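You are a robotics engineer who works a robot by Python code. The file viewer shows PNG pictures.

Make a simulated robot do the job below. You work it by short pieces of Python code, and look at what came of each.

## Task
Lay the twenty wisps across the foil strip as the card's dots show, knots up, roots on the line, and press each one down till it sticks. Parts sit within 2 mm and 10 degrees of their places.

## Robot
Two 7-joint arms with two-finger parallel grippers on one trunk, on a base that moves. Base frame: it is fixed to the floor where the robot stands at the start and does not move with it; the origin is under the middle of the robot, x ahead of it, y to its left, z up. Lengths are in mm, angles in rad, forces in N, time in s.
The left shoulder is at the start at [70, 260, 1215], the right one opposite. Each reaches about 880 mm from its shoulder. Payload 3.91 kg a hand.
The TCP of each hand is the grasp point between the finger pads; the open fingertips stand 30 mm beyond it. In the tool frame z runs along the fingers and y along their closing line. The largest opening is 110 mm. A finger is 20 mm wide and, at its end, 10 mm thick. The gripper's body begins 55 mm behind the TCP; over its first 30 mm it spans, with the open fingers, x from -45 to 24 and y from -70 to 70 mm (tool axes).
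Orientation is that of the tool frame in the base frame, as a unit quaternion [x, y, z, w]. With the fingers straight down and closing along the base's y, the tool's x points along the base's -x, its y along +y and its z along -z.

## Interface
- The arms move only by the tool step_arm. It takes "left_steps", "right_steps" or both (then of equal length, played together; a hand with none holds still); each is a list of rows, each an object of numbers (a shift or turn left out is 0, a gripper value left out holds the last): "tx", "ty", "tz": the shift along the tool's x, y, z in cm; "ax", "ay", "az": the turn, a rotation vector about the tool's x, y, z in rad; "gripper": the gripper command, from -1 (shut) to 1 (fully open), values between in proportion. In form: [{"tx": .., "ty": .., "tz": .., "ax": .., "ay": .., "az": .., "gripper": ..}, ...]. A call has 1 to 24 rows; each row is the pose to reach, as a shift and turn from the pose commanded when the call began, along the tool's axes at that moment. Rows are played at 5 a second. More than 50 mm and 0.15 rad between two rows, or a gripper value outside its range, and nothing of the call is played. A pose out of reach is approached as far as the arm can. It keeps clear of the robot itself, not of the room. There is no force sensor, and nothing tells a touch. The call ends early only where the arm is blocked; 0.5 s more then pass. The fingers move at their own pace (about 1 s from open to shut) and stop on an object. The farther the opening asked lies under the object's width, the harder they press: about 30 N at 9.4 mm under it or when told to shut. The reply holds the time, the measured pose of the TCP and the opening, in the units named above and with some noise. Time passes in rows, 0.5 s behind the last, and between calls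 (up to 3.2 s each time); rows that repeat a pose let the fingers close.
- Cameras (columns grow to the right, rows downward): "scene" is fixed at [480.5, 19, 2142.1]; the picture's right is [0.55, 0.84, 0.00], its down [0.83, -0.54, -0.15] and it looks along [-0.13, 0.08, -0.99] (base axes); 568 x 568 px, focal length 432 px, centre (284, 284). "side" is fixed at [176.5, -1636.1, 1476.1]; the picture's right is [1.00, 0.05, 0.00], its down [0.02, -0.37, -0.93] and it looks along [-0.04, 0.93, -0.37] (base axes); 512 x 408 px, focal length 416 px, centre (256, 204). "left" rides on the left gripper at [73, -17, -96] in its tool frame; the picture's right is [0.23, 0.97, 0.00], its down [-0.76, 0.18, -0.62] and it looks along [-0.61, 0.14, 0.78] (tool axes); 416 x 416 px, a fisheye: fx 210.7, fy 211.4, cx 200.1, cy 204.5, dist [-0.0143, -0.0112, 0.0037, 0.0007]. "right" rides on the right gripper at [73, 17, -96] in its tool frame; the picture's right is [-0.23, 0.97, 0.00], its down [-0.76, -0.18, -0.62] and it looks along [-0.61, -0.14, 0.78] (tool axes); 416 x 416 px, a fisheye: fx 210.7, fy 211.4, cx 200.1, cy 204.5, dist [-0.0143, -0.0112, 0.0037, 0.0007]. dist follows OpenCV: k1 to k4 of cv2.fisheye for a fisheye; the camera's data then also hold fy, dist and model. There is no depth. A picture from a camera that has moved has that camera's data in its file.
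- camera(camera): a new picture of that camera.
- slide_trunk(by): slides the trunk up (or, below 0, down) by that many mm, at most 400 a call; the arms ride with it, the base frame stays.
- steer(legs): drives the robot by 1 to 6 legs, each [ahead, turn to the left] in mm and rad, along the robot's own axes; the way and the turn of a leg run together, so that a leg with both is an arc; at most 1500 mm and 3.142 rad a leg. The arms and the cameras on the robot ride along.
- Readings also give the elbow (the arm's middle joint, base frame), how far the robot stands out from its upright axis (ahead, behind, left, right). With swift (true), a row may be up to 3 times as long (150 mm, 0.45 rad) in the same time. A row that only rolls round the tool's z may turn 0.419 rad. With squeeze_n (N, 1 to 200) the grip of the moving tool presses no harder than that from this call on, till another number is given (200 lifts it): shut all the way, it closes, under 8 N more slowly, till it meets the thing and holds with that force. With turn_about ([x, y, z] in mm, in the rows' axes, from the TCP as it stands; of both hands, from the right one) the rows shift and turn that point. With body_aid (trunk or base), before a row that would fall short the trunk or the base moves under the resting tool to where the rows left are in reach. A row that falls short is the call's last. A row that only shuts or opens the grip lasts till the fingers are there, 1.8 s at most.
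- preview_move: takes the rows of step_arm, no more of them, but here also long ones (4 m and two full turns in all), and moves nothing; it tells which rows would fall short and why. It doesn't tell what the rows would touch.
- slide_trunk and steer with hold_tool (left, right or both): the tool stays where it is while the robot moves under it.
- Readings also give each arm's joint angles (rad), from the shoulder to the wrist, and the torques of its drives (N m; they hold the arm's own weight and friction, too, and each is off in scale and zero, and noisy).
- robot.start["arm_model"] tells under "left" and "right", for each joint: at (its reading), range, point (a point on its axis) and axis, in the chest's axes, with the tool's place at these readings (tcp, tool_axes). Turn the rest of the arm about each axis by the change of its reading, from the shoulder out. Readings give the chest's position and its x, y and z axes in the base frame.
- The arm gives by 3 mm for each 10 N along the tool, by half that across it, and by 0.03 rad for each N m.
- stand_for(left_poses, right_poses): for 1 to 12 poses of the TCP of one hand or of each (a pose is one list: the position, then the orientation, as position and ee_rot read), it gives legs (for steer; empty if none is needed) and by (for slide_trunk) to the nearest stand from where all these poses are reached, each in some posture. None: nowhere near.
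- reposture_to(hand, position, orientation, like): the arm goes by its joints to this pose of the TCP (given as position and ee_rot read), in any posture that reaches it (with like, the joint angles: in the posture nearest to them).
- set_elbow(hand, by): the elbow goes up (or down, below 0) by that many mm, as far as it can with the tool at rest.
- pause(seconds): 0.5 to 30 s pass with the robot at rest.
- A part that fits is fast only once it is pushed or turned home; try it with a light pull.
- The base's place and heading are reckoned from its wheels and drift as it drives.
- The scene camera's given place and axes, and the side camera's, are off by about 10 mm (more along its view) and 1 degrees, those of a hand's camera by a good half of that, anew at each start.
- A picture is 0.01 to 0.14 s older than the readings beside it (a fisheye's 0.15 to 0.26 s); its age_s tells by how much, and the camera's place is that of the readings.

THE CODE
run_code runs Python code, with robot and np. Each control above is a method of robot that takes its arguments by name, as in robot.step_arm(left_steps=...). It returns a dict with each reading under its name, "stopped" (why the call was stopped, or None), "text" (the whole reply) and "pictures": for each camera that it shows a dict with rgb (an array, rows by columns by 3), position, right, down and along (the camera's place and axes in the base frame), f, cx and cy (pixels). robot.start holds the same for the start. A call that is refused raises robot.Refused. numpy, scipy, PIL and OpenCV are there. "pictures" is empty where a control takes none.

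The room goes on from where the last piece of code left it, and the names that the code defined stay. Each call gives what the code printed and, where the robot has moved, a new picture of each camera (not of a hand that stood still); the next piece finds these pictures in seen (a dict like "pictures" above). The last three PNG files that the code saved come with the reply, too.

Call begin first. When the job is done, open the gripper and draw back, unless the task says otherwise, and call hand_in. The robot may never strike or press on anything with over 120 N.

Request:
begin()

```text
The code runs in /workdir/runs/start0.
time_s: 0.0
left_position: [364.1, 133.0, 1117.0]
left_ee_rot: [-0.001, 1.0, 0.0, 0.0]
left_opening: 110.1
left_joint angles: [2.082, 0.393, -1.508, 2.342, -1.407, 0.513, -2.704]
left_joint torques: [16.71, -0.2, 6.3, -2.98, 0.05, -0.01, 0.0]
left_elbow: [385.8, 374.1, 1396.6]
right_position: [594.3, -217.3, 1042.2]
right_ee_rot: [0.0, 1.0, 0.0, 0.0]
right_opening: 110.0
right_joint angles: [1.89, 0.391, -1.859, 1.403, -1.459, 0.318, 2.559]
right_joint torques: [22.14, -1.54, 7.04, -2.21, -0.02, -0.1, 0.24]
right_elbow: [417.2, -378.9, 1322.0]
trunk travel left (down, up): [-725.0, 215.0]
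robot x, y, heading: [1.5, -1.9, -0.001]
stands out: [647.0, 284.0, 443.0, 455.0]
chest position: [0.8, -0.0, 1214.6]
chest axes: [[1.0, 0.0, -0.0002], [0.0, 1.0, 0.0], [0.0002, 0.0, 1.0]]
at 0 s; pictures: scene, right, left, side
```

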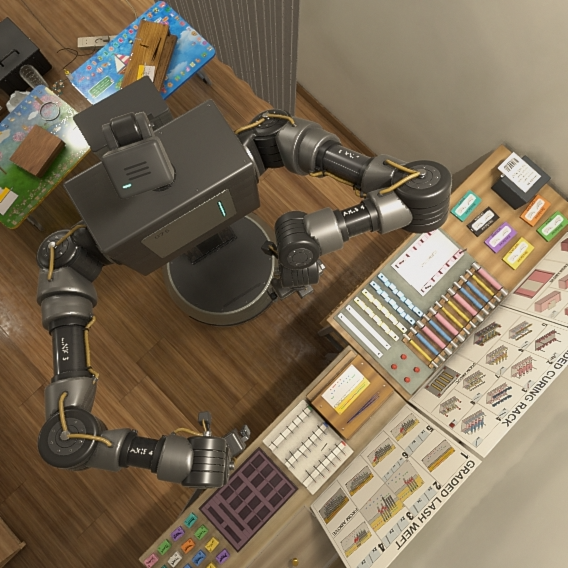

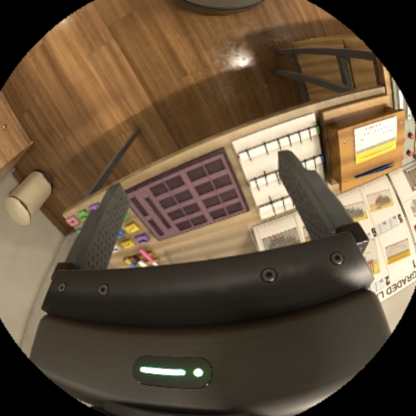

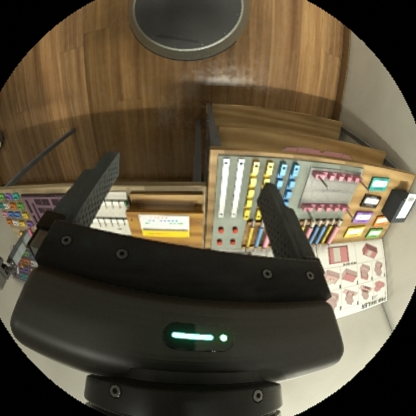

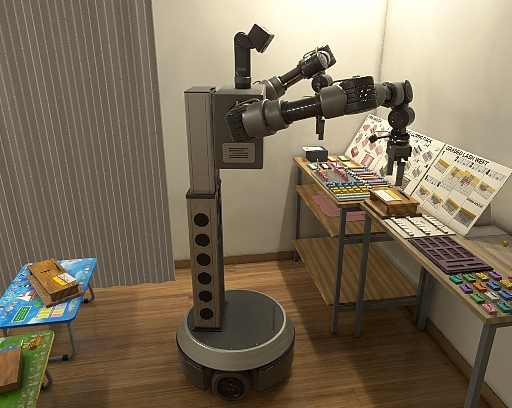

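```python
from PIL import Image
import cv2, pprint
P=robot.start['pictures']
for k,v in P.items():
    print(k,{a:b for a,b in v.items() if a!='rgb'})
pprint.pprint({k:v for k,v in robot.start.items() if k not in('pictures','text')},width=200)
def crop(im,box,s,name):
    a=im[box[1]:box[3],box[0]:box[2]]
    a=cv2.resize(a,None,fx=s,fy=s,interpolation=cv2.INTER_CUBIC)
    Image.fromarray(a).save(name)
crop(P['scene']['rgb'],(240,330,500,568),4,'a.png')
crop(P['side']['rgb'],(330,110,512,300),5,'b.png')
crop(P['right']['rgb'],(200,80,416,300),5,'c.png')
```

```text
scene {'position': array([ 480.5,   19. , 2142.1]), 'right': array([0.5473, 0.8369, 0.    ]), 'down': array([ 0.827 , -0.5408, -0.1534]), 'along': array([-0.1284,  0.084 , -0.9882]), 'f': 432.3, 'cx': 284.0, 'cy': 284.0, 'age_s': 0.125}
right {'position': array([ 520.8, -199.2, 1137.3]), 'right': array([2.270e-01, 9.739e-01, 9.000e-04]), 'down': array([ 0.7611, -0.178 ,  0.6237]), 'along': array([ 0.6076, -0.141 , -0.7817]), 'f': 210.7, 'cx': 200.1, 'cy': 204.5, 'fy': 211.4, 'dist': array([-0.0143, -0.0112,  0.0037,  0.0007]), 'model': 'fisheye', 'age_s': 0.215}
left {'position': array([ 290.6,  115.9, 1214. ]), 'right': array([-2.275e-01,  9.738e-01, -1.000e-04]), 'down': array([0.761 , 0.1779, 0.624 ]), 'along': array([ 0.6076,  0.142 , -0.7814]), 'f': 210.7, 'cx': 200.1, 'cy': 204.5, 'fy': 211.4, 'dist': array([-0.0143, -0.0112,  0.0037,  0.0007]), 'model': 'fisheye', 'age_s': 0.225}
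side {'position': array([  176.5, -1636.1,  1476.1]), 'right': array([0.999 , 0.0454, 0.    ]), 'down': array([ 0.0169, -0.3725, -0.9279]), 'along': array([-0.0421,  0.9269, -0.3729]), 'f': 416.2, 'cx': 256.0, 'cy': 204.0, 'age_s': 0.067}
{'arm_model': {'left': {'at': [2.08165, 0.3927, -1.50866, 2.34276, -1.40674, 0.51365, -2.70299],
                        'axis': [[0.0, -1.0, 0.0],
                                 [-0.4891, 0.0, 0.8722],
                                 [-0.8058, -0.3827, -0.4519],
                                 [0.5089, -0.0574, -0.8589],
                                 [-0.7886, 0.3689, -0.4919],
                                 [0.4236, 0.9058, 0.0002],
                                 [-0.0006, 0.0001, 1.0]],
                        'point': [[69.8, 187.8, 0.1], [69.8, 260.2, 0.1], [161.2, 303.6, 51.4], [384.1, 376.4, 178.5], [328.4, 149.7, 160.7], [363.0, 133.5, 93.2], [363.0, 133.5, 38.2]],
                        'range': [[-1.15192, 2.96706], [-0.40143, 2.56563], [-2.56563, 2.56563], [0.03491, 2.51327], [-1.46608, 1.46608], [-2.00713, 2.00713], [-3.00197, 3.00197]],
                        'slides': [False, False, False, False, False, False, False],
                        'tcp': [363.1, 133.5, -96.8],
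                        'tool_axes': [[-1.0, -0.0011, -0.0006], [-0.0011, 1.0, -0.0001], [0.0006, -0.0001, -1.0]]},
               'right': {'at': [1.89019, 0.39043, -1.85912, 1.40377, -1.45997, 0.31748, 2.559],
                         'axis': [[0.0, -1.0, 0.0],
                                  [0.3142, 0.0, -0.9494],
                                  [0.8779, -0.3805, 0.2906],
                                  [-0.1985, 0.263, 0.9442],
                                  [0.7932, -0.5227, 0.3124],
                                  [0.5502, 0.8351, 0.0002],
                                  [0.0002, 0.0001, -1.0]],
                         'point': [[69.8, -187.8, 0.1], [69.8, -260.1, 0.1], [169.4, -303.3, 33.1], [415.5, -376.6, 105.2], [573.7, -204.6, 90.6], [593.9, -218.0, 16.9], [593.9, -217.9, -38.1]],
                         'range': [[-1.15192, 2.96706], [-0.40143, 2.56563], [-2.56563, 2.56563], [0.03491, 2.51327], [-1.46608, 1.46608], [-2.00713, 2.00713], [-3.00197, 3.00197]],
                         'slides': [False, False, False, False, False, False, False],
                         'tcp': [594.0, -217.9, -173.1],
                         'tool_axes': [[-1.0, -0.0001, -0.0002], [-0.0001, 1.0, 0.0001], [0.0002, 0.0001, -1.0]]}},
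 'chest axes': [[1.0, 0.0, -0.0002], [0.0, 1.0, 0.0], [0.0002, 0.0, 1.0]],
 'chest position': [0.8, -0.0, 1214.6],
 'left_ee_rot': [-0.001, 1.0, 0.0, 0.0],
 'left_elbow': [385.8, 374.1, 1396.6],
 'left_joint angles': [2.082, 0.393, -1.508, 2.342, -1.407, 0.513, -2.704],
 'left_joint torques': [16.71, -0.2, 6.3, -2.98, 0.05, -0.01, 0.0],
 'left_opening': 110.1,
 'left_position': [364.1, 133.0, 1117.0],
 'right_ee_rot': [0.0, 1.0, 0.0, 0.0],
 'right_elbow': [417.2, -378.9, 1322.0],
 'right_joint angles': [1.89, 0.391, -1.859, 1.403, -1.459, 0.318, 2.559],
 'right_joint torques': [22.14, -1.54, 7.04, -2.21, -0.02, -0.1, 0.24],
 'right_opening': 110.0,
 'right_position': [594.3, -217.3, 1042.2],
 'robot x, y, heading': [1.5, -1.9, -0.001],
 'stands out': [647.0, 284.0, 443.0, 455.0],
 'stopped': None,
 'time_s': 0.0,
 'trunk travel left (down, up)': [-725.0, 215.0]}
at 0 s; pictures: a.png, b.png, c.png
```

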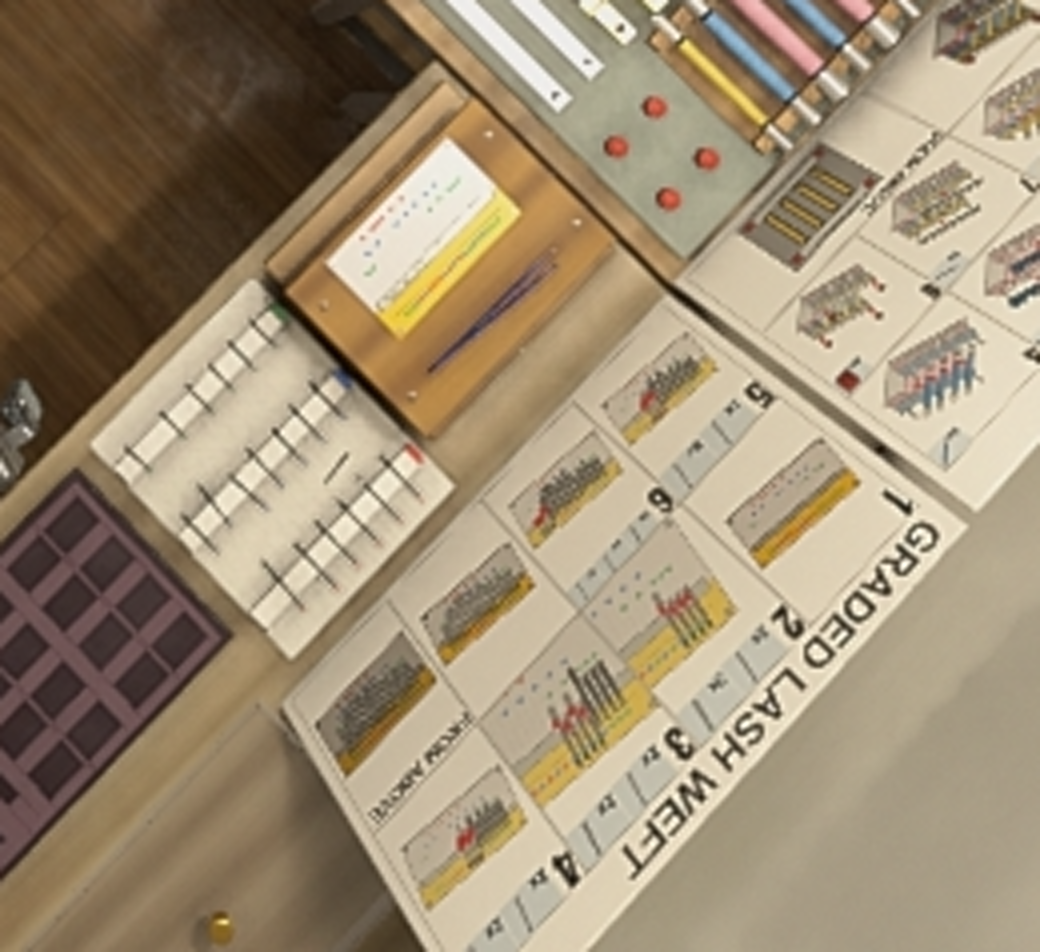

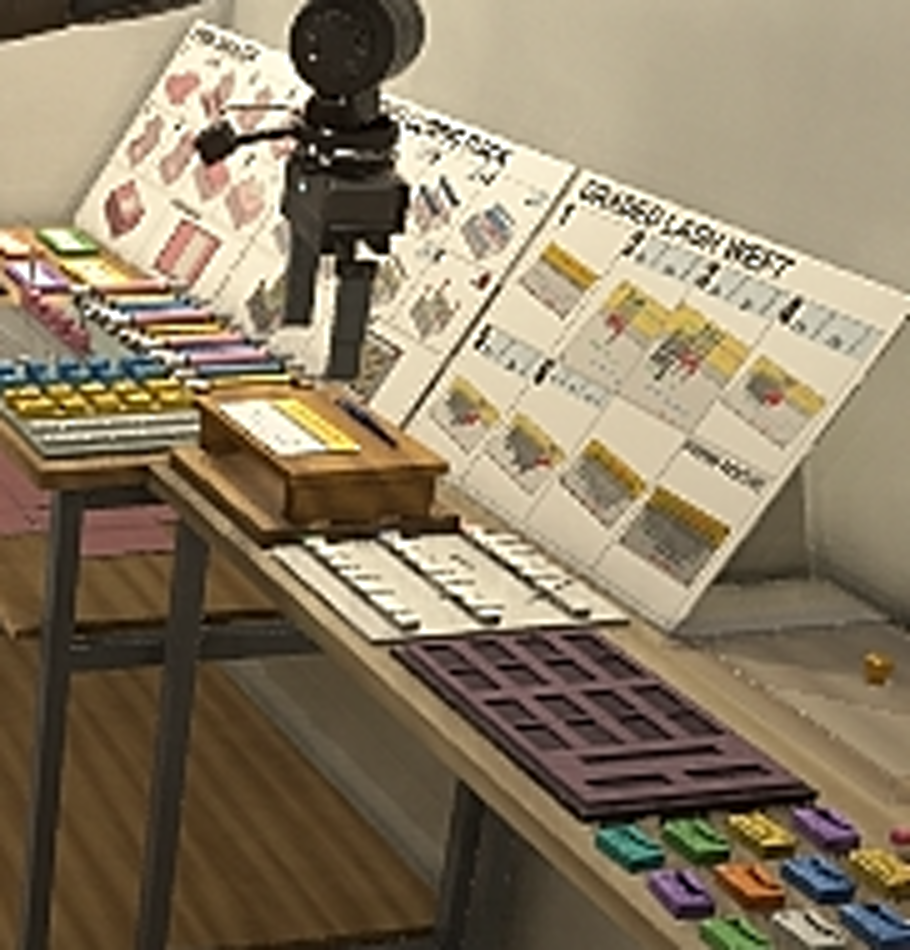

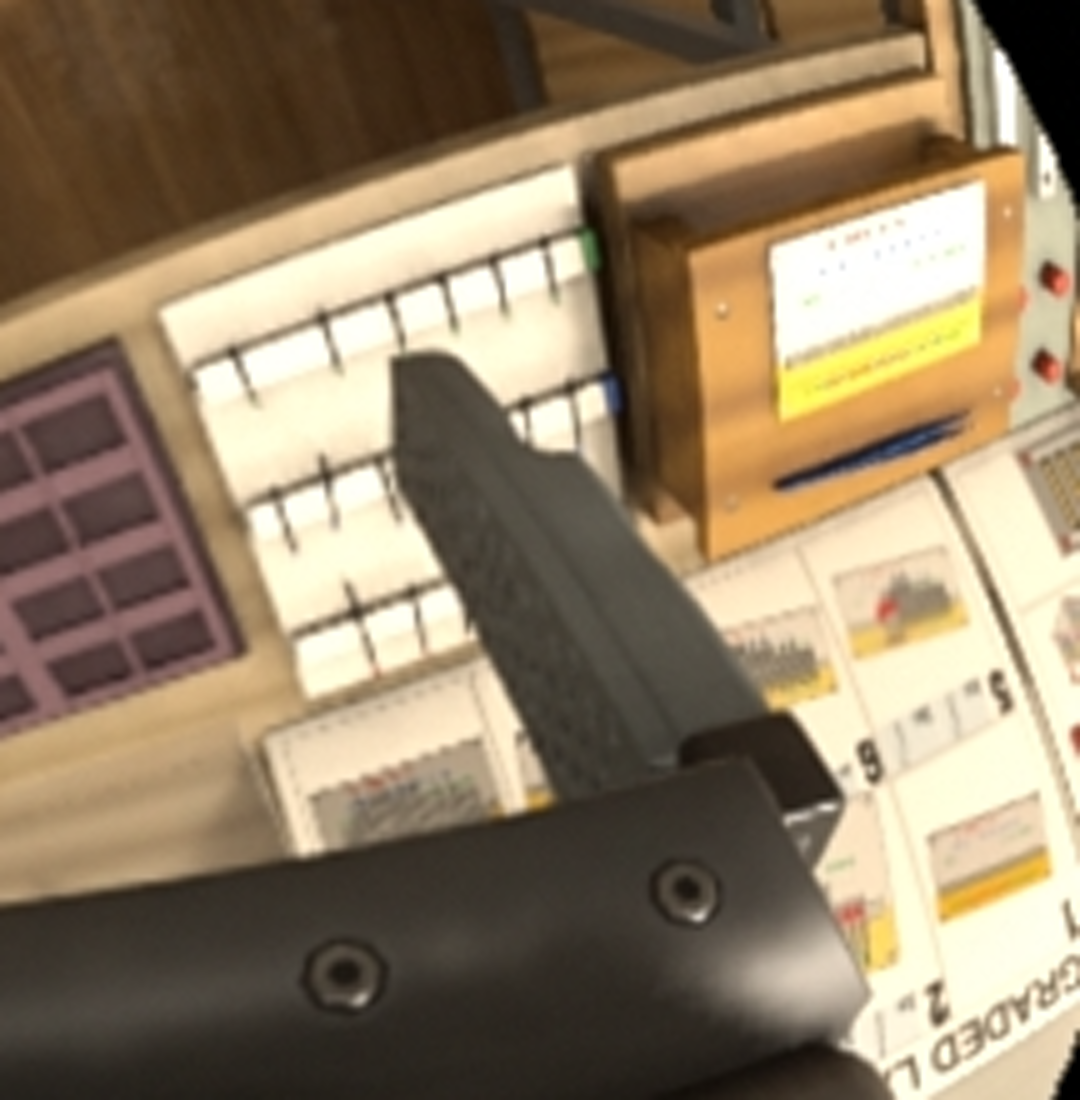

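```python
from scipy.spatial.transform import Rotation as Rot
from scipy.optimize import least_squares
np.set_printoptions(precision=2,suppress=True,linewidth=180)
def camR(c): return np.array([c['right'],c['down'],c['along']],float)  # rows
def proj(c,X):
    X=np.atleast_2d(np.asarray(X,float)); p=(X-c['position'])@camR(c).T
    if c.get('model')=='fisheye':
        r=np.hypot(p[:,0],p[:,1]); th=np.arctan2(r,p[:,2]); k=c['dist']
        td=th*(1+k[0]*th**2+k[1]*th**4+k[2]*th**6+k[3]*th**8)
        s=td/np.maximum(r,1e-9)
        return np.c_[c['cx']+c['f']*s*p[:,0],c['cy']+c['fy']*s*p[:,1]]
    return np.c_[c['cx']+c['f']*p[:,0]/p[:,2],c['cy']+c['f']*p[:,1]/p[:,2]]
def ray(c,uv):
    uv=np.atleast_2d(np.asarray(uv,float))
    if c.get('model')=='fisheye':
        x=(uv[:,0]-c['cx'])/c['f']; y=(uv[:,1]-c['cy'])/c['fy']; td=np.hypot(x,y); th=td.copy(); k=c['dist']
        for i in range(12): th=td/(1+k[0]*th**2+k[1]*th**4+k[2]*th**6+k[3]*th**8)
        s=np.sin(th)/np.maximum(td,1e-9); d=np.c_[x*s,y*s,np.cos(th)]
    else:
        d=np.c_[(uv[:,0]-c['cx'])/c['f'],(uv[:,1]-c['cy'])/c['f'],np.ones(len(uv))]; d/=np.linalg.norm(d,axis=1)[:,None]
    return d@camR(c)
def onz(c,uv,z):
    d=ray(c,uv); return c['position']+d*((z-c['position'][2])/d[:,2])[:,None]
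def tri(obs):
    A=np.zeros((3,3));b=np.zeros(3)
    for c,uv in obs:
        d=ray(c,uv)[0]; M=np.eye(3)-np.outer(d,d); A+=M; b+=M@c['position']
    X=np.linalg.solve(A,b)
    return X,[float(np.round(np.linalg.norm(proj(c,X)[0]-uv),2)) for c,uv in obs]
S=lambda x,y:(P['scene'],(240+x/4,330+y/4))
D=lambda x,y:(P['side'],(330+x/5,110+y/5))
Rr=lambda x,y:(P['right'],(200+x/5,80+y/5))
print('card near-left',tri([S(447,138),Rr(985,180),D(208,403)]))
print('card near-right',tri([S(328,262),Rr(770,240),D(277,455)]))
print('card far-right',tri([S(400,338),Rr(783,420),D(360,450)]))
print('tray near-right',tri([S(92,442),Rr(160,313),D(368,641)]))
print('tray far-right',tri([S(290,658),Rr(305,697),D(630,622)]))
print('tray near-left',tri([S(253,280),Rr(573,165),D(270,548)]))
print('poster low right',tri([S(280,705),Rr(262,738),D(672,635)]))
print('poster top left',tri([S(968,524),D(582,170)]))
print('stand far right',tri([S(430,436),Rr(708,560),D(447,465)]))
```

```text
card near-left (array([623.61, 169.56, 831.94]), [1.05, 3.81, 1.48])
card near-right (array([651.79,  45.82, 828.51]), [1.34, 3.81, 1.24])
card far-right (array([725.99,  60.31, 830.48]), [1.62, 4.4, 1.55])
tray near-right (array([ 676.02, -178.72,  760.95]), [1.96, 3.43, 0.59])
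tray far-right (array([ 887.53, -137.35,  762.87]), [2.15, 3.18, 1.05])
tray near-left (array([640.21,  -8.03, 764.48]), [1.72, 3.94, 1.14])
poster low right (array([ 910.15, -161.24,  763.78]), [2.21, 3.2, 0.97])
poster top left (array([ 969.97,  282.55, 1018.63]), [1.44, 0.76])
stand far right (array([795.26,  39.41, 824.72]), [1.41, 3.38, 1.19])
at 0 s; pictures: none, as the robot has not moved
```

```python
import datetime
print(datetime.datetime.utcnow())
print(onz(P['scene'],[(327,318),(350,346),(140,560)],780))
r=robot.steer(legs=[[0,-0.33],[190,0],[0,0.53]])
print(r['text'])
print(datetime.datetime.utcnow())
```

```text
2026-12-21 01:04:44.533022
[[ 468.36  188.82  780.  ]
 [ 579.96  199.96  780.  ]
 [ 753.   -658.26  780.  ]]
time_s: 4.3
left_position: [504.6, 145.6, 1117.3]
left_ee_rot: [-0.109, 0.994, 0.0, 0.0]
left_opening: 110.1
left_joint angles: [2.08, 0.394, -1.508, 2.342, -1.408, 0.513, -2.705]
left_joint torques: [17.21, -0.7, 5.89, -2.78, -0.04, 0.05, 0.01]
left_elbow: [472.3, 390.3, 1392.6]
right_position: [804.5, -148.4, 1041.9]
right_ee_rot: [-0.109, 0.994, 0.0, 0.001]
right_opening: 110.0
right_joint angles: [1.89, 0.389, -1.857, 1.401, -1.463, 0.318, 2.559]
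right_joint torques: [22.09, -0.79, 7.23, -2.66, 0.04, 0.02, 0.06]
right_elbow: [663.7, -338.7, 1319.9]
trunk travel left (down, up): [-725.0, 215.0]
robot x, y, heading: [175.1, -62.5, 0.219]
stands out: [648.0, 284.0, 443.0, 456.0]
chest position: [177.9, -64.6, 1215.1]
chest axes: [[0.9765, 0.2156, -0.0002], [-0.2156, 0.9765, 0.0008], [0.0004, -0.0008, 1.0]]
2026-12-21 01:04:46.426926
at 4 s; pictures: scene, right, left, side
```

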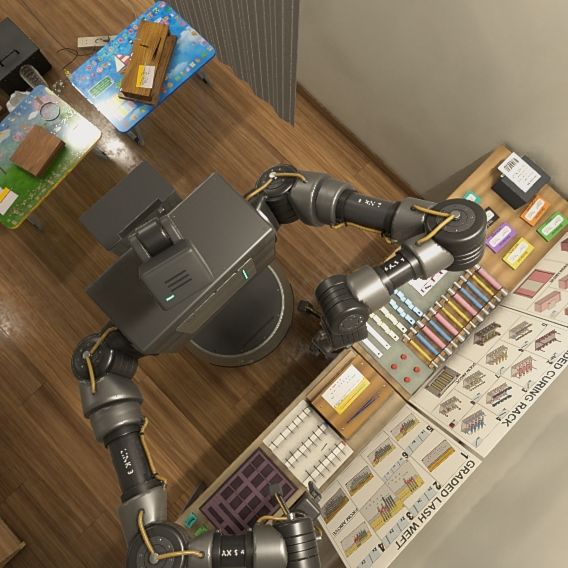

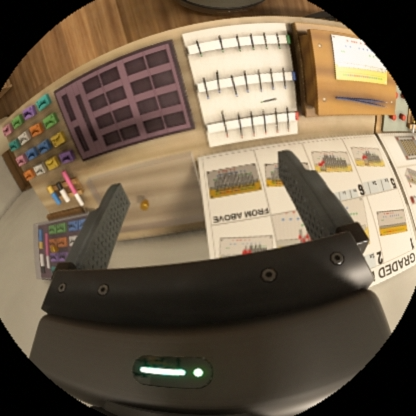

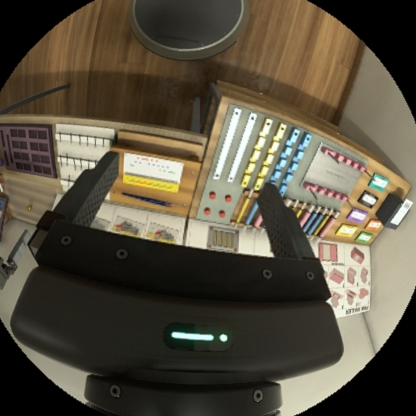

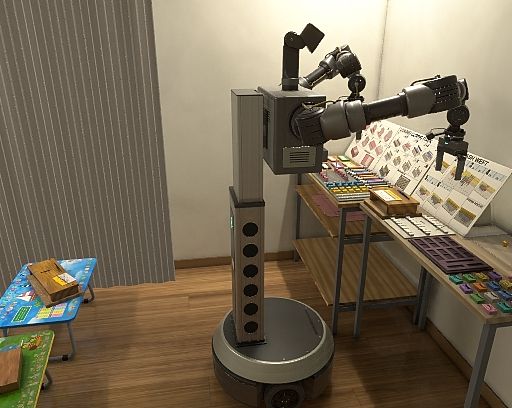

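```python
H=0.2185
RW=Rot.from_euler('z',H).as_matrix()   # work->base
def toW(p): return np.asarray(p,float)@RW
def toB(p): return np.asarray(p,float)@RW.T
def camW(c):
    d=dict(c)
    for k in('position','right','down','along'): d[k]=toW(c[k])
    return d
def meas(r,h): return toW(r[h+'_position']), RW.T@Rot.from_quat(r[h+'_ee_rot']).as_matrix()
R0=np.diag([-1.,1,-1])
def ori(yaw=0,pitch=0,roll=0):
    # yaw about z; pitch>0: fingers point outward (+x); roll>0: fingers point to +y
    return Rot.from_euler('z',yaw).as_matrix()@Rot.from_euler('y',-pitch).as_matrix()@Rot.from_euler('x',roll).as_matrix()@R0
CMD={}
for h in('left','right'):
    p,R=meas(r,h); CMD[h]=[p,R0.copy(),1.0]; print(h,p,Rot.from_matrix(R@R0.T).as_rotvec()*1000)
LAST={'r':r}
def rows_for(h,way,step=40,astep=0.12):
    p0,Rc,g0=CMD[h]; rows=[]; pp,Rp,g=p0,Rc,g0
    for w in way:
        p=np.asarray(w[0],float) if w[0] is not None else pp
        R=w[1] if len(w)>1 and w[1] is not None else Rp
        if len(w)>2 and w[2] is not None: g=w[2]
        st=w[3] if len(w)>3 else step
        rv=Rot.from_matrix(Rp.T@R).as_rotvec()
        n=int(max(1,np.ceil(np.linalg.norm(p-pp)/st-1e-6),np.ceil(np.linalg.norm(rv)/astep)))
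        for i in range(1,n+1):
            rows.append((pp+(p-pp)*i/n,Rp@Rot.from_rotvec(rv*i/n).as_matrix(),g))
        pp,Rp=p,R
    return rows
def enc(h,rows):
    p0,Rc,_=CMD[h]; out=[]
    for p,R,g in rows:
        t=Rc.T@(p-p0)/10; a=Rot.from_matrix(Rc.T@R).as_rotvec()
        out.append(dict(tx=float(t[0]),ty=float(t[1]),tz=float(t[2]),ax=float(a[0]),ay=float(a[1]),az=float(a[2]),gripper=float(g)))
    return out
def go(h,*way,step=40,quiet=False,**kw):
    rows=rows_for(h,way,step)
    while rows:
        ch,rows=rows[:24],rows[24:]
        r=robot.step_arm(**{h+'_steps':enc(h,ch)},**kw); LAST['r']=r
        CMD[h]=list(ch[-1])
        if r['stopped']:
            print('STOPPED',r['stopped']); p,R=meas(r,h); CMD[h]=[p,R,ch[-1][2]]; raise RuntimeError(r['text'])
    p,R=meas(r,h)
    if not quiet: print(h,'at',p,'err',p-CMD[h][0],'rot',Rot.from_matrix(R@CMD[h][1].T).as_rotvec()*1000,'open',r[h+'_opening'],'t',r['time_s'])
    return r
def prev(h,*way):
    rows=rows_for(h,way,step=150,astep=0.4)
    print(robot.preview_move(**{h+'_steps':enc(h,rows)})['text'])
def snap(h):
    r=robot.camera(camera=h); c=camW(r['pictures'][h]); c['r']={k:v for k,v in r.items() if k not in('pictures',)}
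    return c
c=camW(seen['right'])
print(onz(c,[(183,32),(286,24),(298,133),(208,147),(270,100)],762))
print(onz(c,[(331,34),(377,42),(387,85),(336,79)],830))
r=go('right',([760,-300,960],))
print(r.keys(), r['pictures'].keys())
rr=robot.camera(camera='right'); print(rr['text'], rr.keys())
```

```text
left [ 524.16   32.76 1117.3 ] [ 0.    0.   -0.06]
right [ 753.2  -319.26 1041.9 ] [-0.22 -1.99 -0.06]
[[ 615.58 -313.7   762.  ]
 [ 622.26 -135.74  762.  ]
 [ 839.72 -138.12  762.  ]
 [ 838.05 -321.62  762.  ]
 [ 766.4  -190.91  762.  ]]
[[644.29 -88.47 830.  ]
 [642.76  19.83 830.  ]
 [724.2   43.34 830.  ]
 [721.47 -88.89 830.  ]]
right at [ 758.63 -298.03  958.8 ] err [-1.37  1.97 -1.2 ] rot [-0.22 -1.99 -2.05] open 110.0 t 5.5
dict_keys(['stopped', 'text', 'time_s', 'left_position', 'left_ee_rot', 'left_opening', 'left_joint angles', 'left_joint torques', 'left_elbow', 'right_position', 'right_ee_rot', 'right_opening', 'right_joint angles', 'right_joint torques', 'right_elbow', "right joints allow a turn about the tool's z of", 'trunk travel left (down, up)', 'robot x, y, heading', 'stands out', 'chest position', 'chest axes', 'pictures']) dict_keys([])
taken dict_keys(['stopped', 'text', 'taken', 'pictures'])
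at 5 s; pictures: scene, right, side
```

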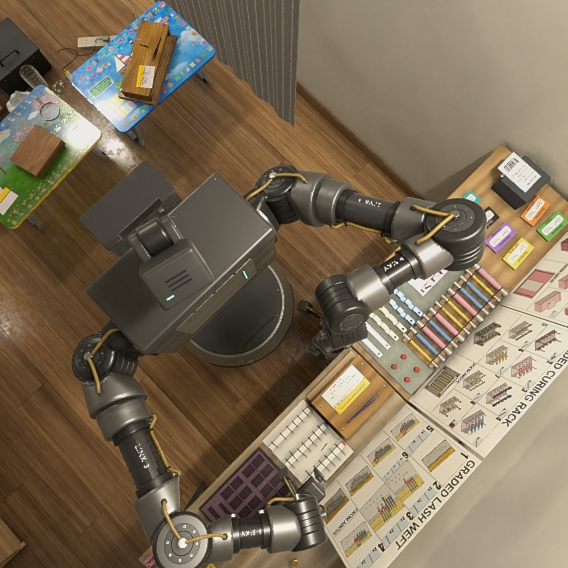

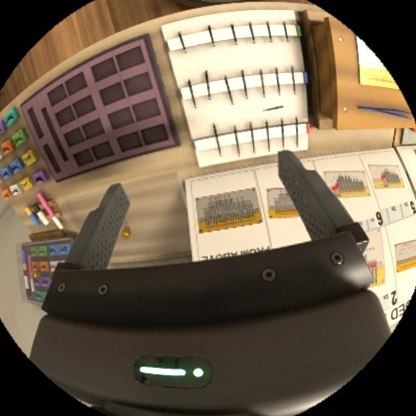

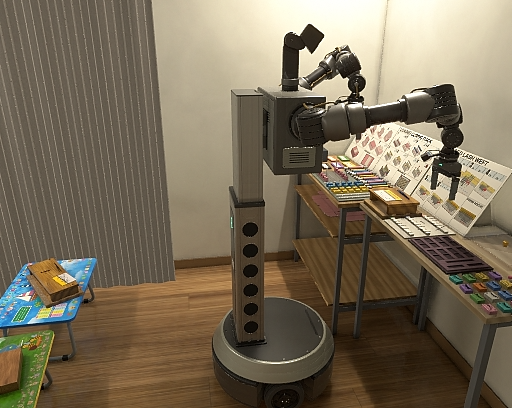

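```python
def ortho(c,o,ax,ay,w,h,s,interp=cv2.INTER_CUBIC,img=None):
    # o: 3D point of top-left; ax: direction of picture right; ay: direction of down; w,h mm; s px/mm
    xs=(np.arange(int(w*s))+.5)/s; ys=(np.arange(int(h*s))+.5)/s
    X=np.asarray(o,float)+xs[None,:,None]*np.asarray(ax,float)+ys[:,None,None]*np.asarray(ay,float)
    uv=proj(c,X.reshape(-1,3)).reshape(len(ys),len(xs),2).astype(np.float32)
    return cv2.remap(c['rgb'] if img is None else img,uv[...,0]-PXO,uv[...,1]-PXO,interp)
PXO=0.0
def save(a,n): Image.fromarray(np.clip(a,0,255).astype(np.uint8)).save(n)
up=np.array([0.5,0,0.866])
Rp=ori(0.14,0.25)
ims=[]
for y in(-270,-170,-70):
    go('right',([765,y,965],Rp))
    c=snap('right'); ims.append(c)
for i,c in enumerate(ims):
    y=(-270,-170,-70)[i]
    save(ortho(c,np.array([855,y+190,760])+up*310,[0,-1,0],-up,320,320,3.5),f'p{i}.png')
```

```text
right at [ 764.67 -270.38  965.1 ] err [-0.33 -0.38  0.1 ] rot [ 3.88 -2.86 -3.23] open 110.0 t 6.5
right at [ 765.59 -169.38  966.3 ] err [0.59 0.62 1.3 ] rot [ 6.03  1.28 -3.25] open 110.0 t 7.6
right at [764.04 -69.78 960.6 ] err [-0.96  0.22 -4.4 ] rot [ 2.48 -0.56 -7.69] open 110.0 t 8.7
at 9 s; pictures: scene, right, side, p0.png, p1.png, p2.png
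```

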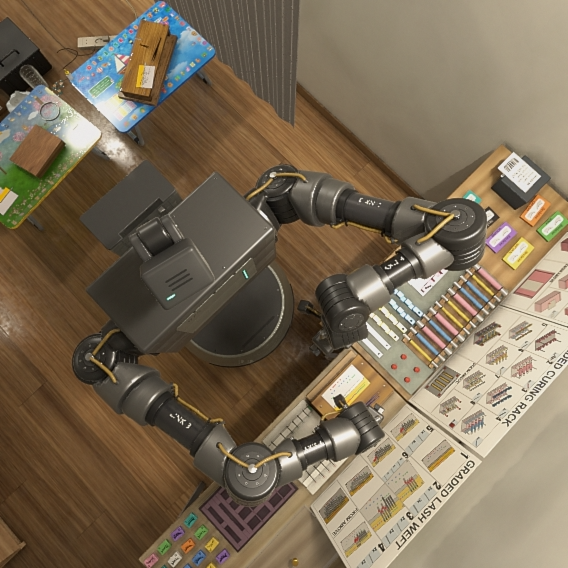

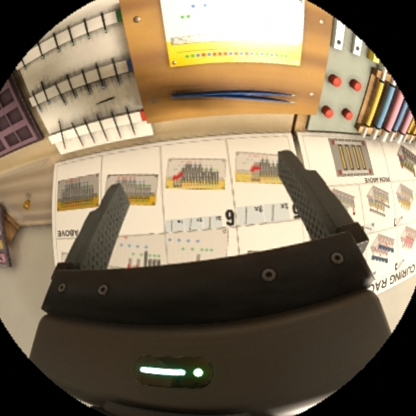

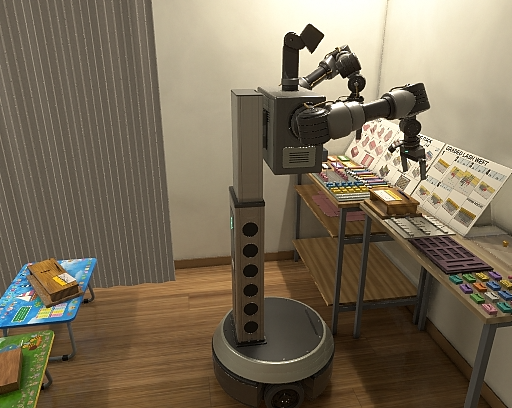

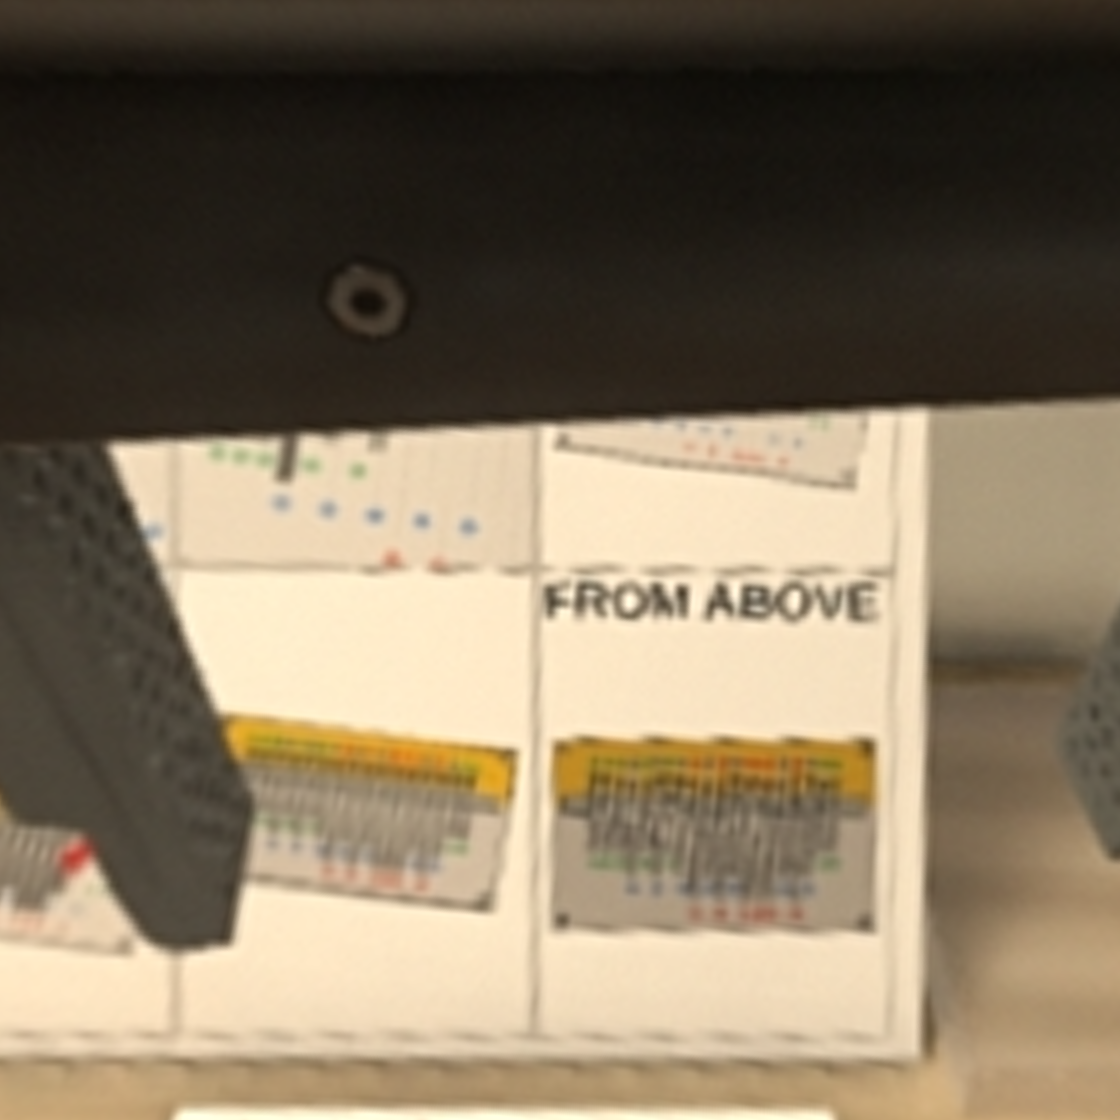

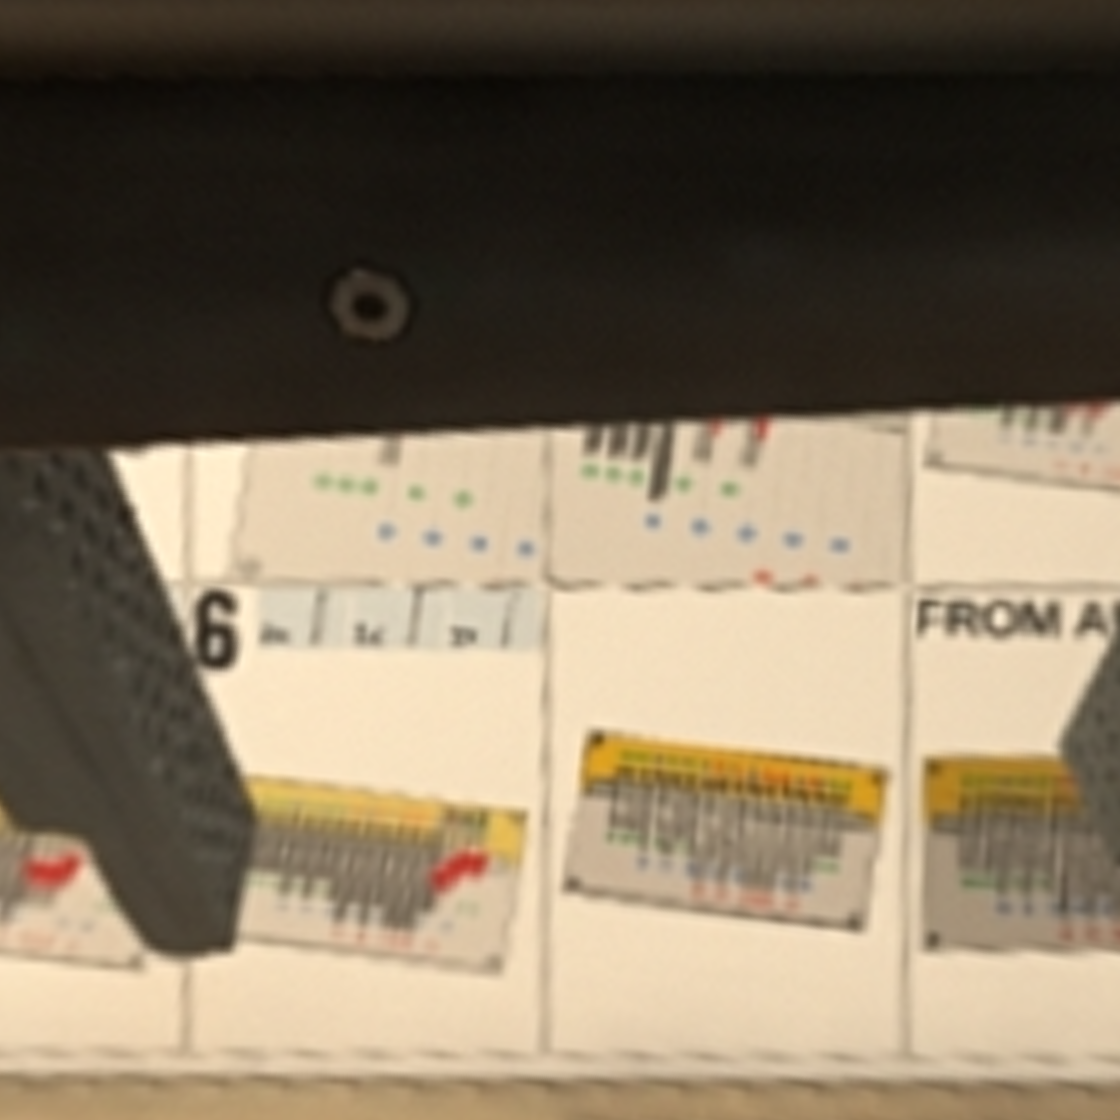

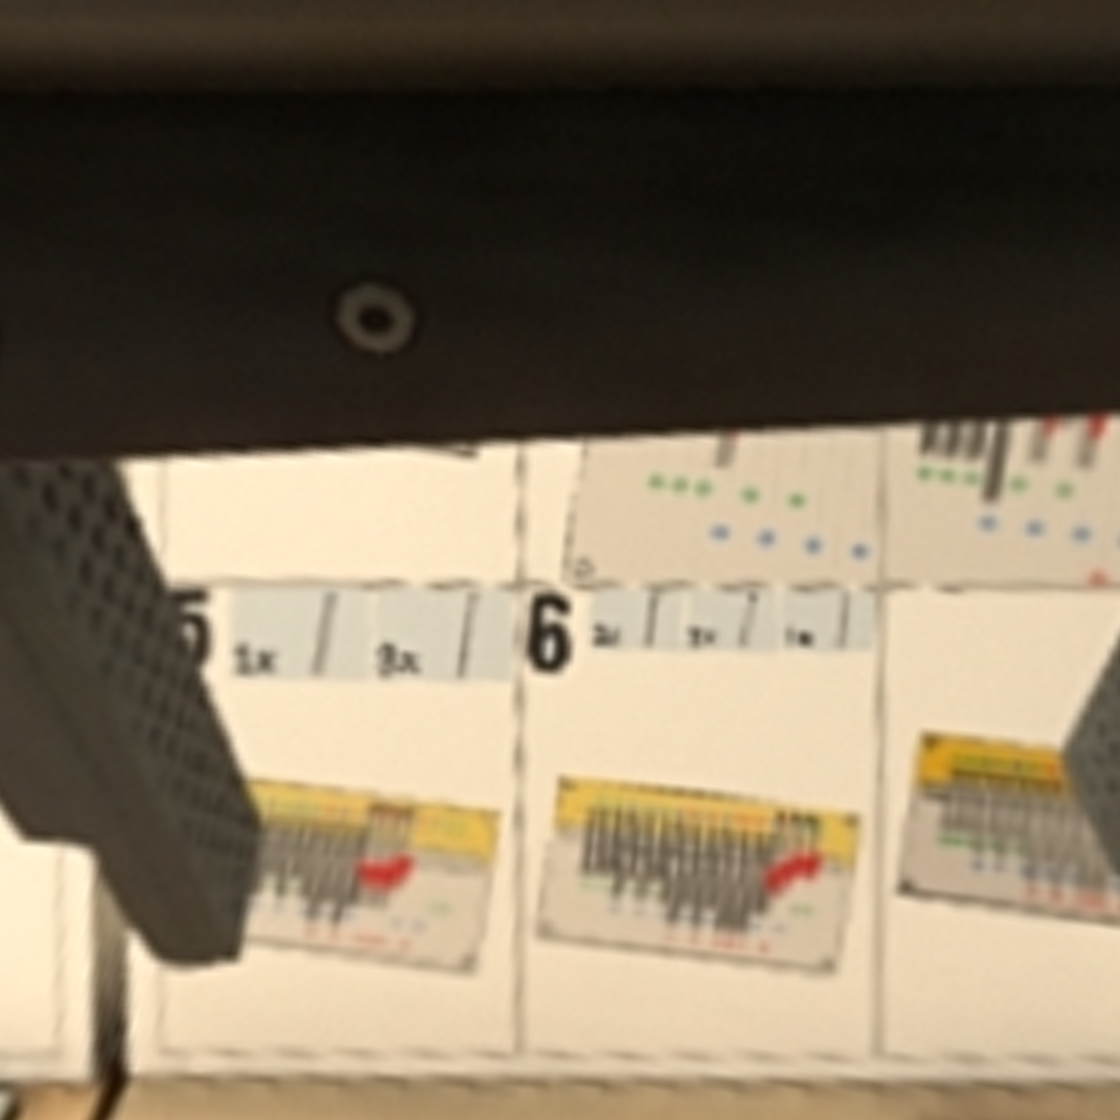

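```python
Rp=ori(0.14,0.75)
ims=[]
for y in(-70,-170,-270):
    go('right',([815,y,1000],Rp))
    robot.pause(seconds=0.6)
    c=snap('right'); ims.append(c)
for i,c in enumerate(ims):
    y=(-70,-170,-270)[i]
    save(ortho(c,np.array([855,y+170,760])+up*310,[0,-1,0],-up,260,200,4),f'p{i}.png')
```

```text
right at [815.49 -69.21 999.5 ] err [ 0.49  0.79 -0.5 ] rot [ 3.46  0.91 -4.89] open 110.0 t 10.1
right at [ 816.61 -167.5  1001.3 ] err [1.61 2.5  1.3 ] rot [ 0.06 -0.82 -2.08] open 110.0 t 11.9
right at [ 814.85 -268.62 1002.1 ] err [-0.15  1.38  2.1 ] rot [-1.9  -3.34 -2.6 ] open 110.0 t 13.6
at 14 s; pictures: scene, right, side, p0.png, p1.png, p2.png
```

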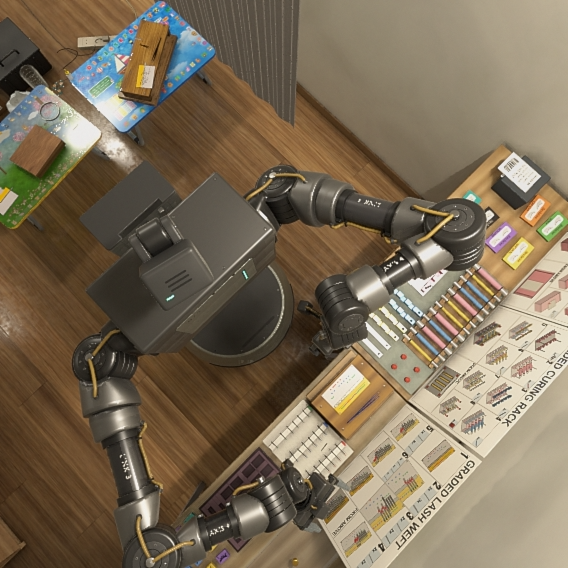

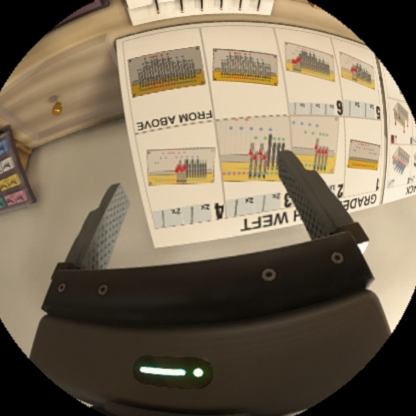

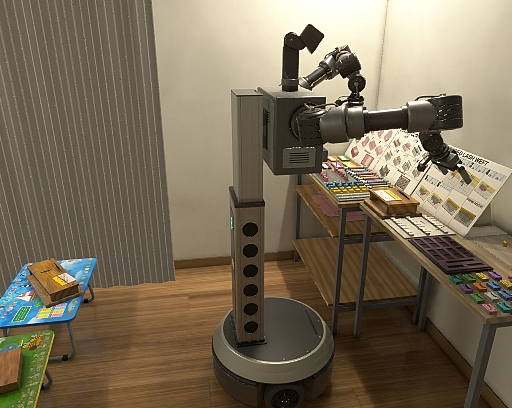

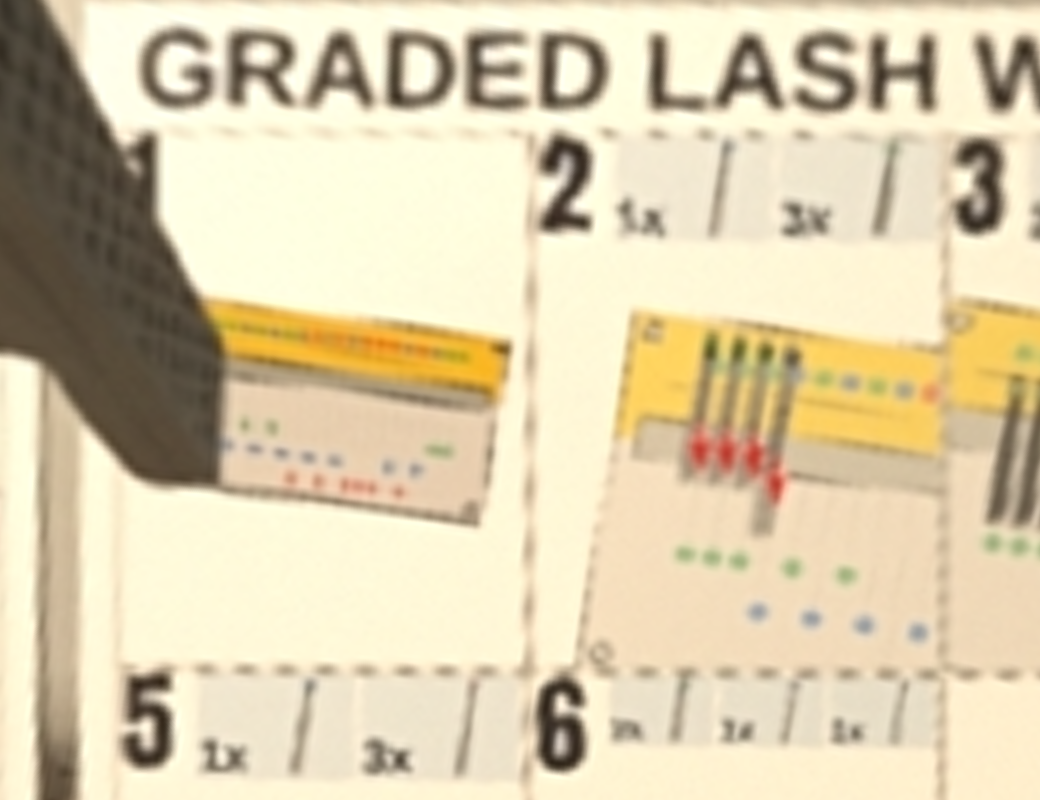

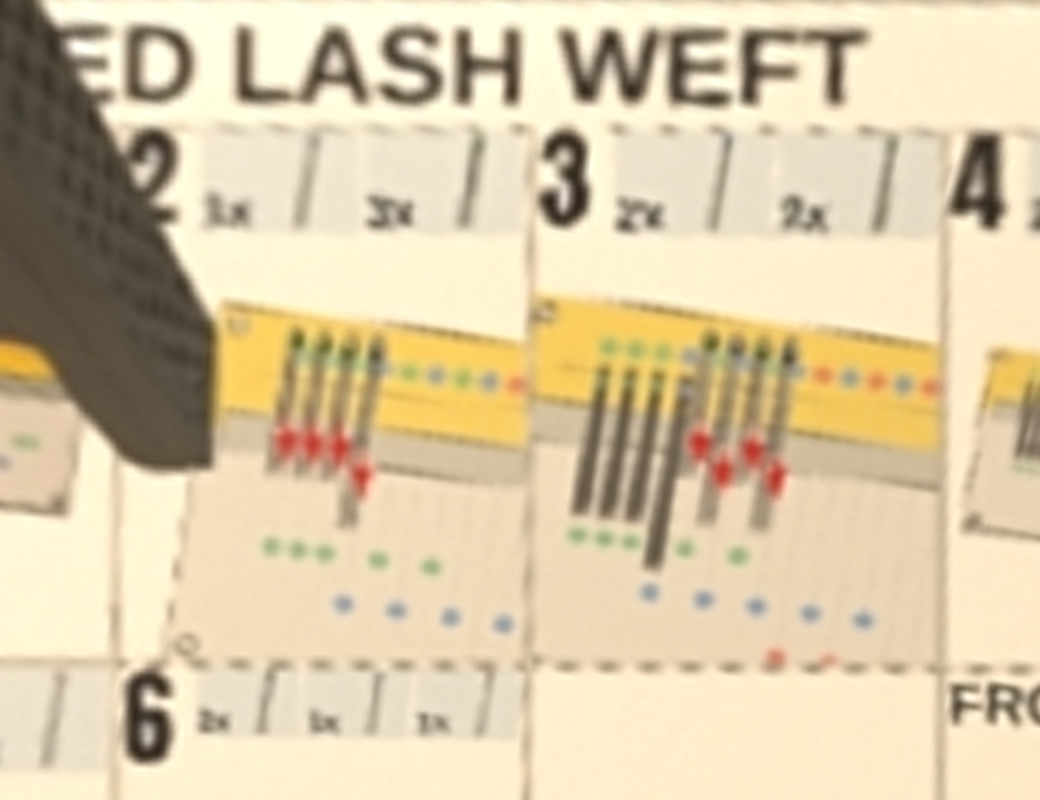

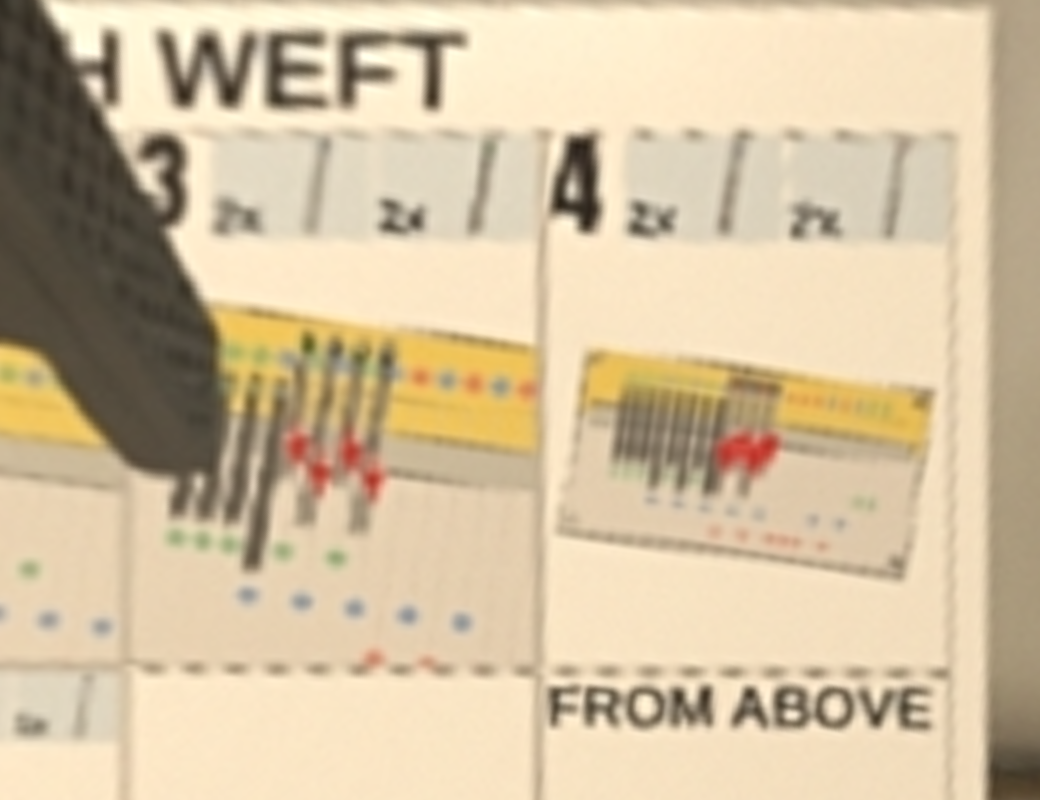

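```python
go('right',([740,-260,940],ori(0,0)))
go('right',([750,-250,860],ori(0,0)))
for i in range(5):
    r=robot.pause(seconds=0.5); p,R=meas(r,'right'); c=snap('right')
    print(p,Rot.from_matrix(R@R0.T).as_rotvec()*1000,c['position'],c['along']*1000,c['right']*1000,r['chest position'],r['right_joint angles'],c['age_s'])
def top(c,x0,x1,y0,y1,z,s,**k):  # picture up = +x, picture right = -y
    return ortho(c,[x1,y1,z],[0,-1,0],[-1,0,0],y1-y0,x1-x0,s,**k)
save(top(c,610,850,-330,-120,770,4.5),'a.png')
print(r['text'])
```

```text
right at [ 741.52 -257.46  940.9 ] err [1.52 2.54 0.9 ] rot [ 2.43  3.76 -6.02] open 110.0 t 16.0
right at [ 749.92 -249.18  859.6 ] err [-0.08  0.82 -0.4 ] rot [ 2.64  5.75 -6.02] open 110.0 t 17.1
[ 749.78 -249.35  860.1 ] [ 2.43  3.76 -6.02] [ 676.18 -230.66  957.5 ] [ 604.53 -143.66 -783.6 ] [234.22 972.25   2.5 ] [176.6, -62.8, 1216.4] [1.604, 0.218, -2.011, 1.3, -1.157, 0.145, 2.681] 0.213
[ 749.95 -249.5   862.  ] [ 2.43  3.76 -6.02] [ 676.16 -230.75  957.6 ] [ 604.61 -143.78 -783.5 ] [234.22 972.25   2.5 ] [176.6, -62.9, 1216.4] [1.604, 0.218, -2.011, 1.3, -1.157, 0.145, 2.681] 0.222
[ 749.83 -249.57  862.  ] [ 2.43  3.76 -6.02] [ 676.16 -230.75  957.6 ] [ 604.61 -143.78 -783.5 ] [234.32 972.22   2.5 ] [176.6, -63.0, 1216.4] [1.604, 0.218, -2.011, 1.3, -1.157, 0.145, 2.681] 0.231
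[ 749.85 -249.47  862.  ] [ 2.43  3.76 -6.02] [ 676.16 -230.75  957.6 ] [ 604.53 -143.66 -783.5 ] [234.22 972.25   2.5 ] [176.6, -63.0, 1216.4] [1.604, 0.218, -2.011, 1.3, -1.157, 0.145, 2.681] 0.24
[ 749.85 -249.47  862.  ] [ 2.43  3.76 -6.02] [ 676.06 -230.73  957.6 ] [ 604.53 -143.66 -783.5 ] [234.22 972.25   2.5 ] [176.6, -63.0, 1216.4] [1.604, 0.218, -2.011, 1.3, -1.157, 0.145, 2.681] 0.215
time_s: 19.6
left_position: [503.7, 147.1, 1118.1]
left_ee_rot: [-0.109, 0.994, 0.0, 0.0]
left_opening: 110.1
left_joint angles: [2.079, 0.394, -1.51, 2.344, -1.407, 0.51, -2.704]
left_joint torques: [16.57, -0.17, 6.36, -2.77, 0.01, 0.06, -0.03]
left_elbow: [473.4, 387.6, 1395.7]
right_position: [786.1, -81.0, 862.0]
right_ee_rot: [-0.106, 0.994, 0.001, -0.002]
right_opening: 110.0
right_joint angles: [1.604, 0.218, -2.011, 1.3, -1.157, 0.145, 2.681]
right_joint torques: [22.86, -0.6, 7.04, -1.68, -0.09, -0.09, -0.04]
right_elbow: [676.9, -276.4, 1213.5]
trunk travel left (down, up): [-725.0, 215.0]
robot x, y, heading: [175.1, -62.5, 0.217]
stands out: [642.0, 284.0, 444.0, 395.0]
chest position: [176.6, -63.0, 1216.4]
chest axes: [[0.9766, 0.2149, -0.0002], [-0.2149, 0.9766, 0.0], [0.0002, 0.0001, 1.0]]
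at 20 s; pictures: scene, right, side, a.png
```

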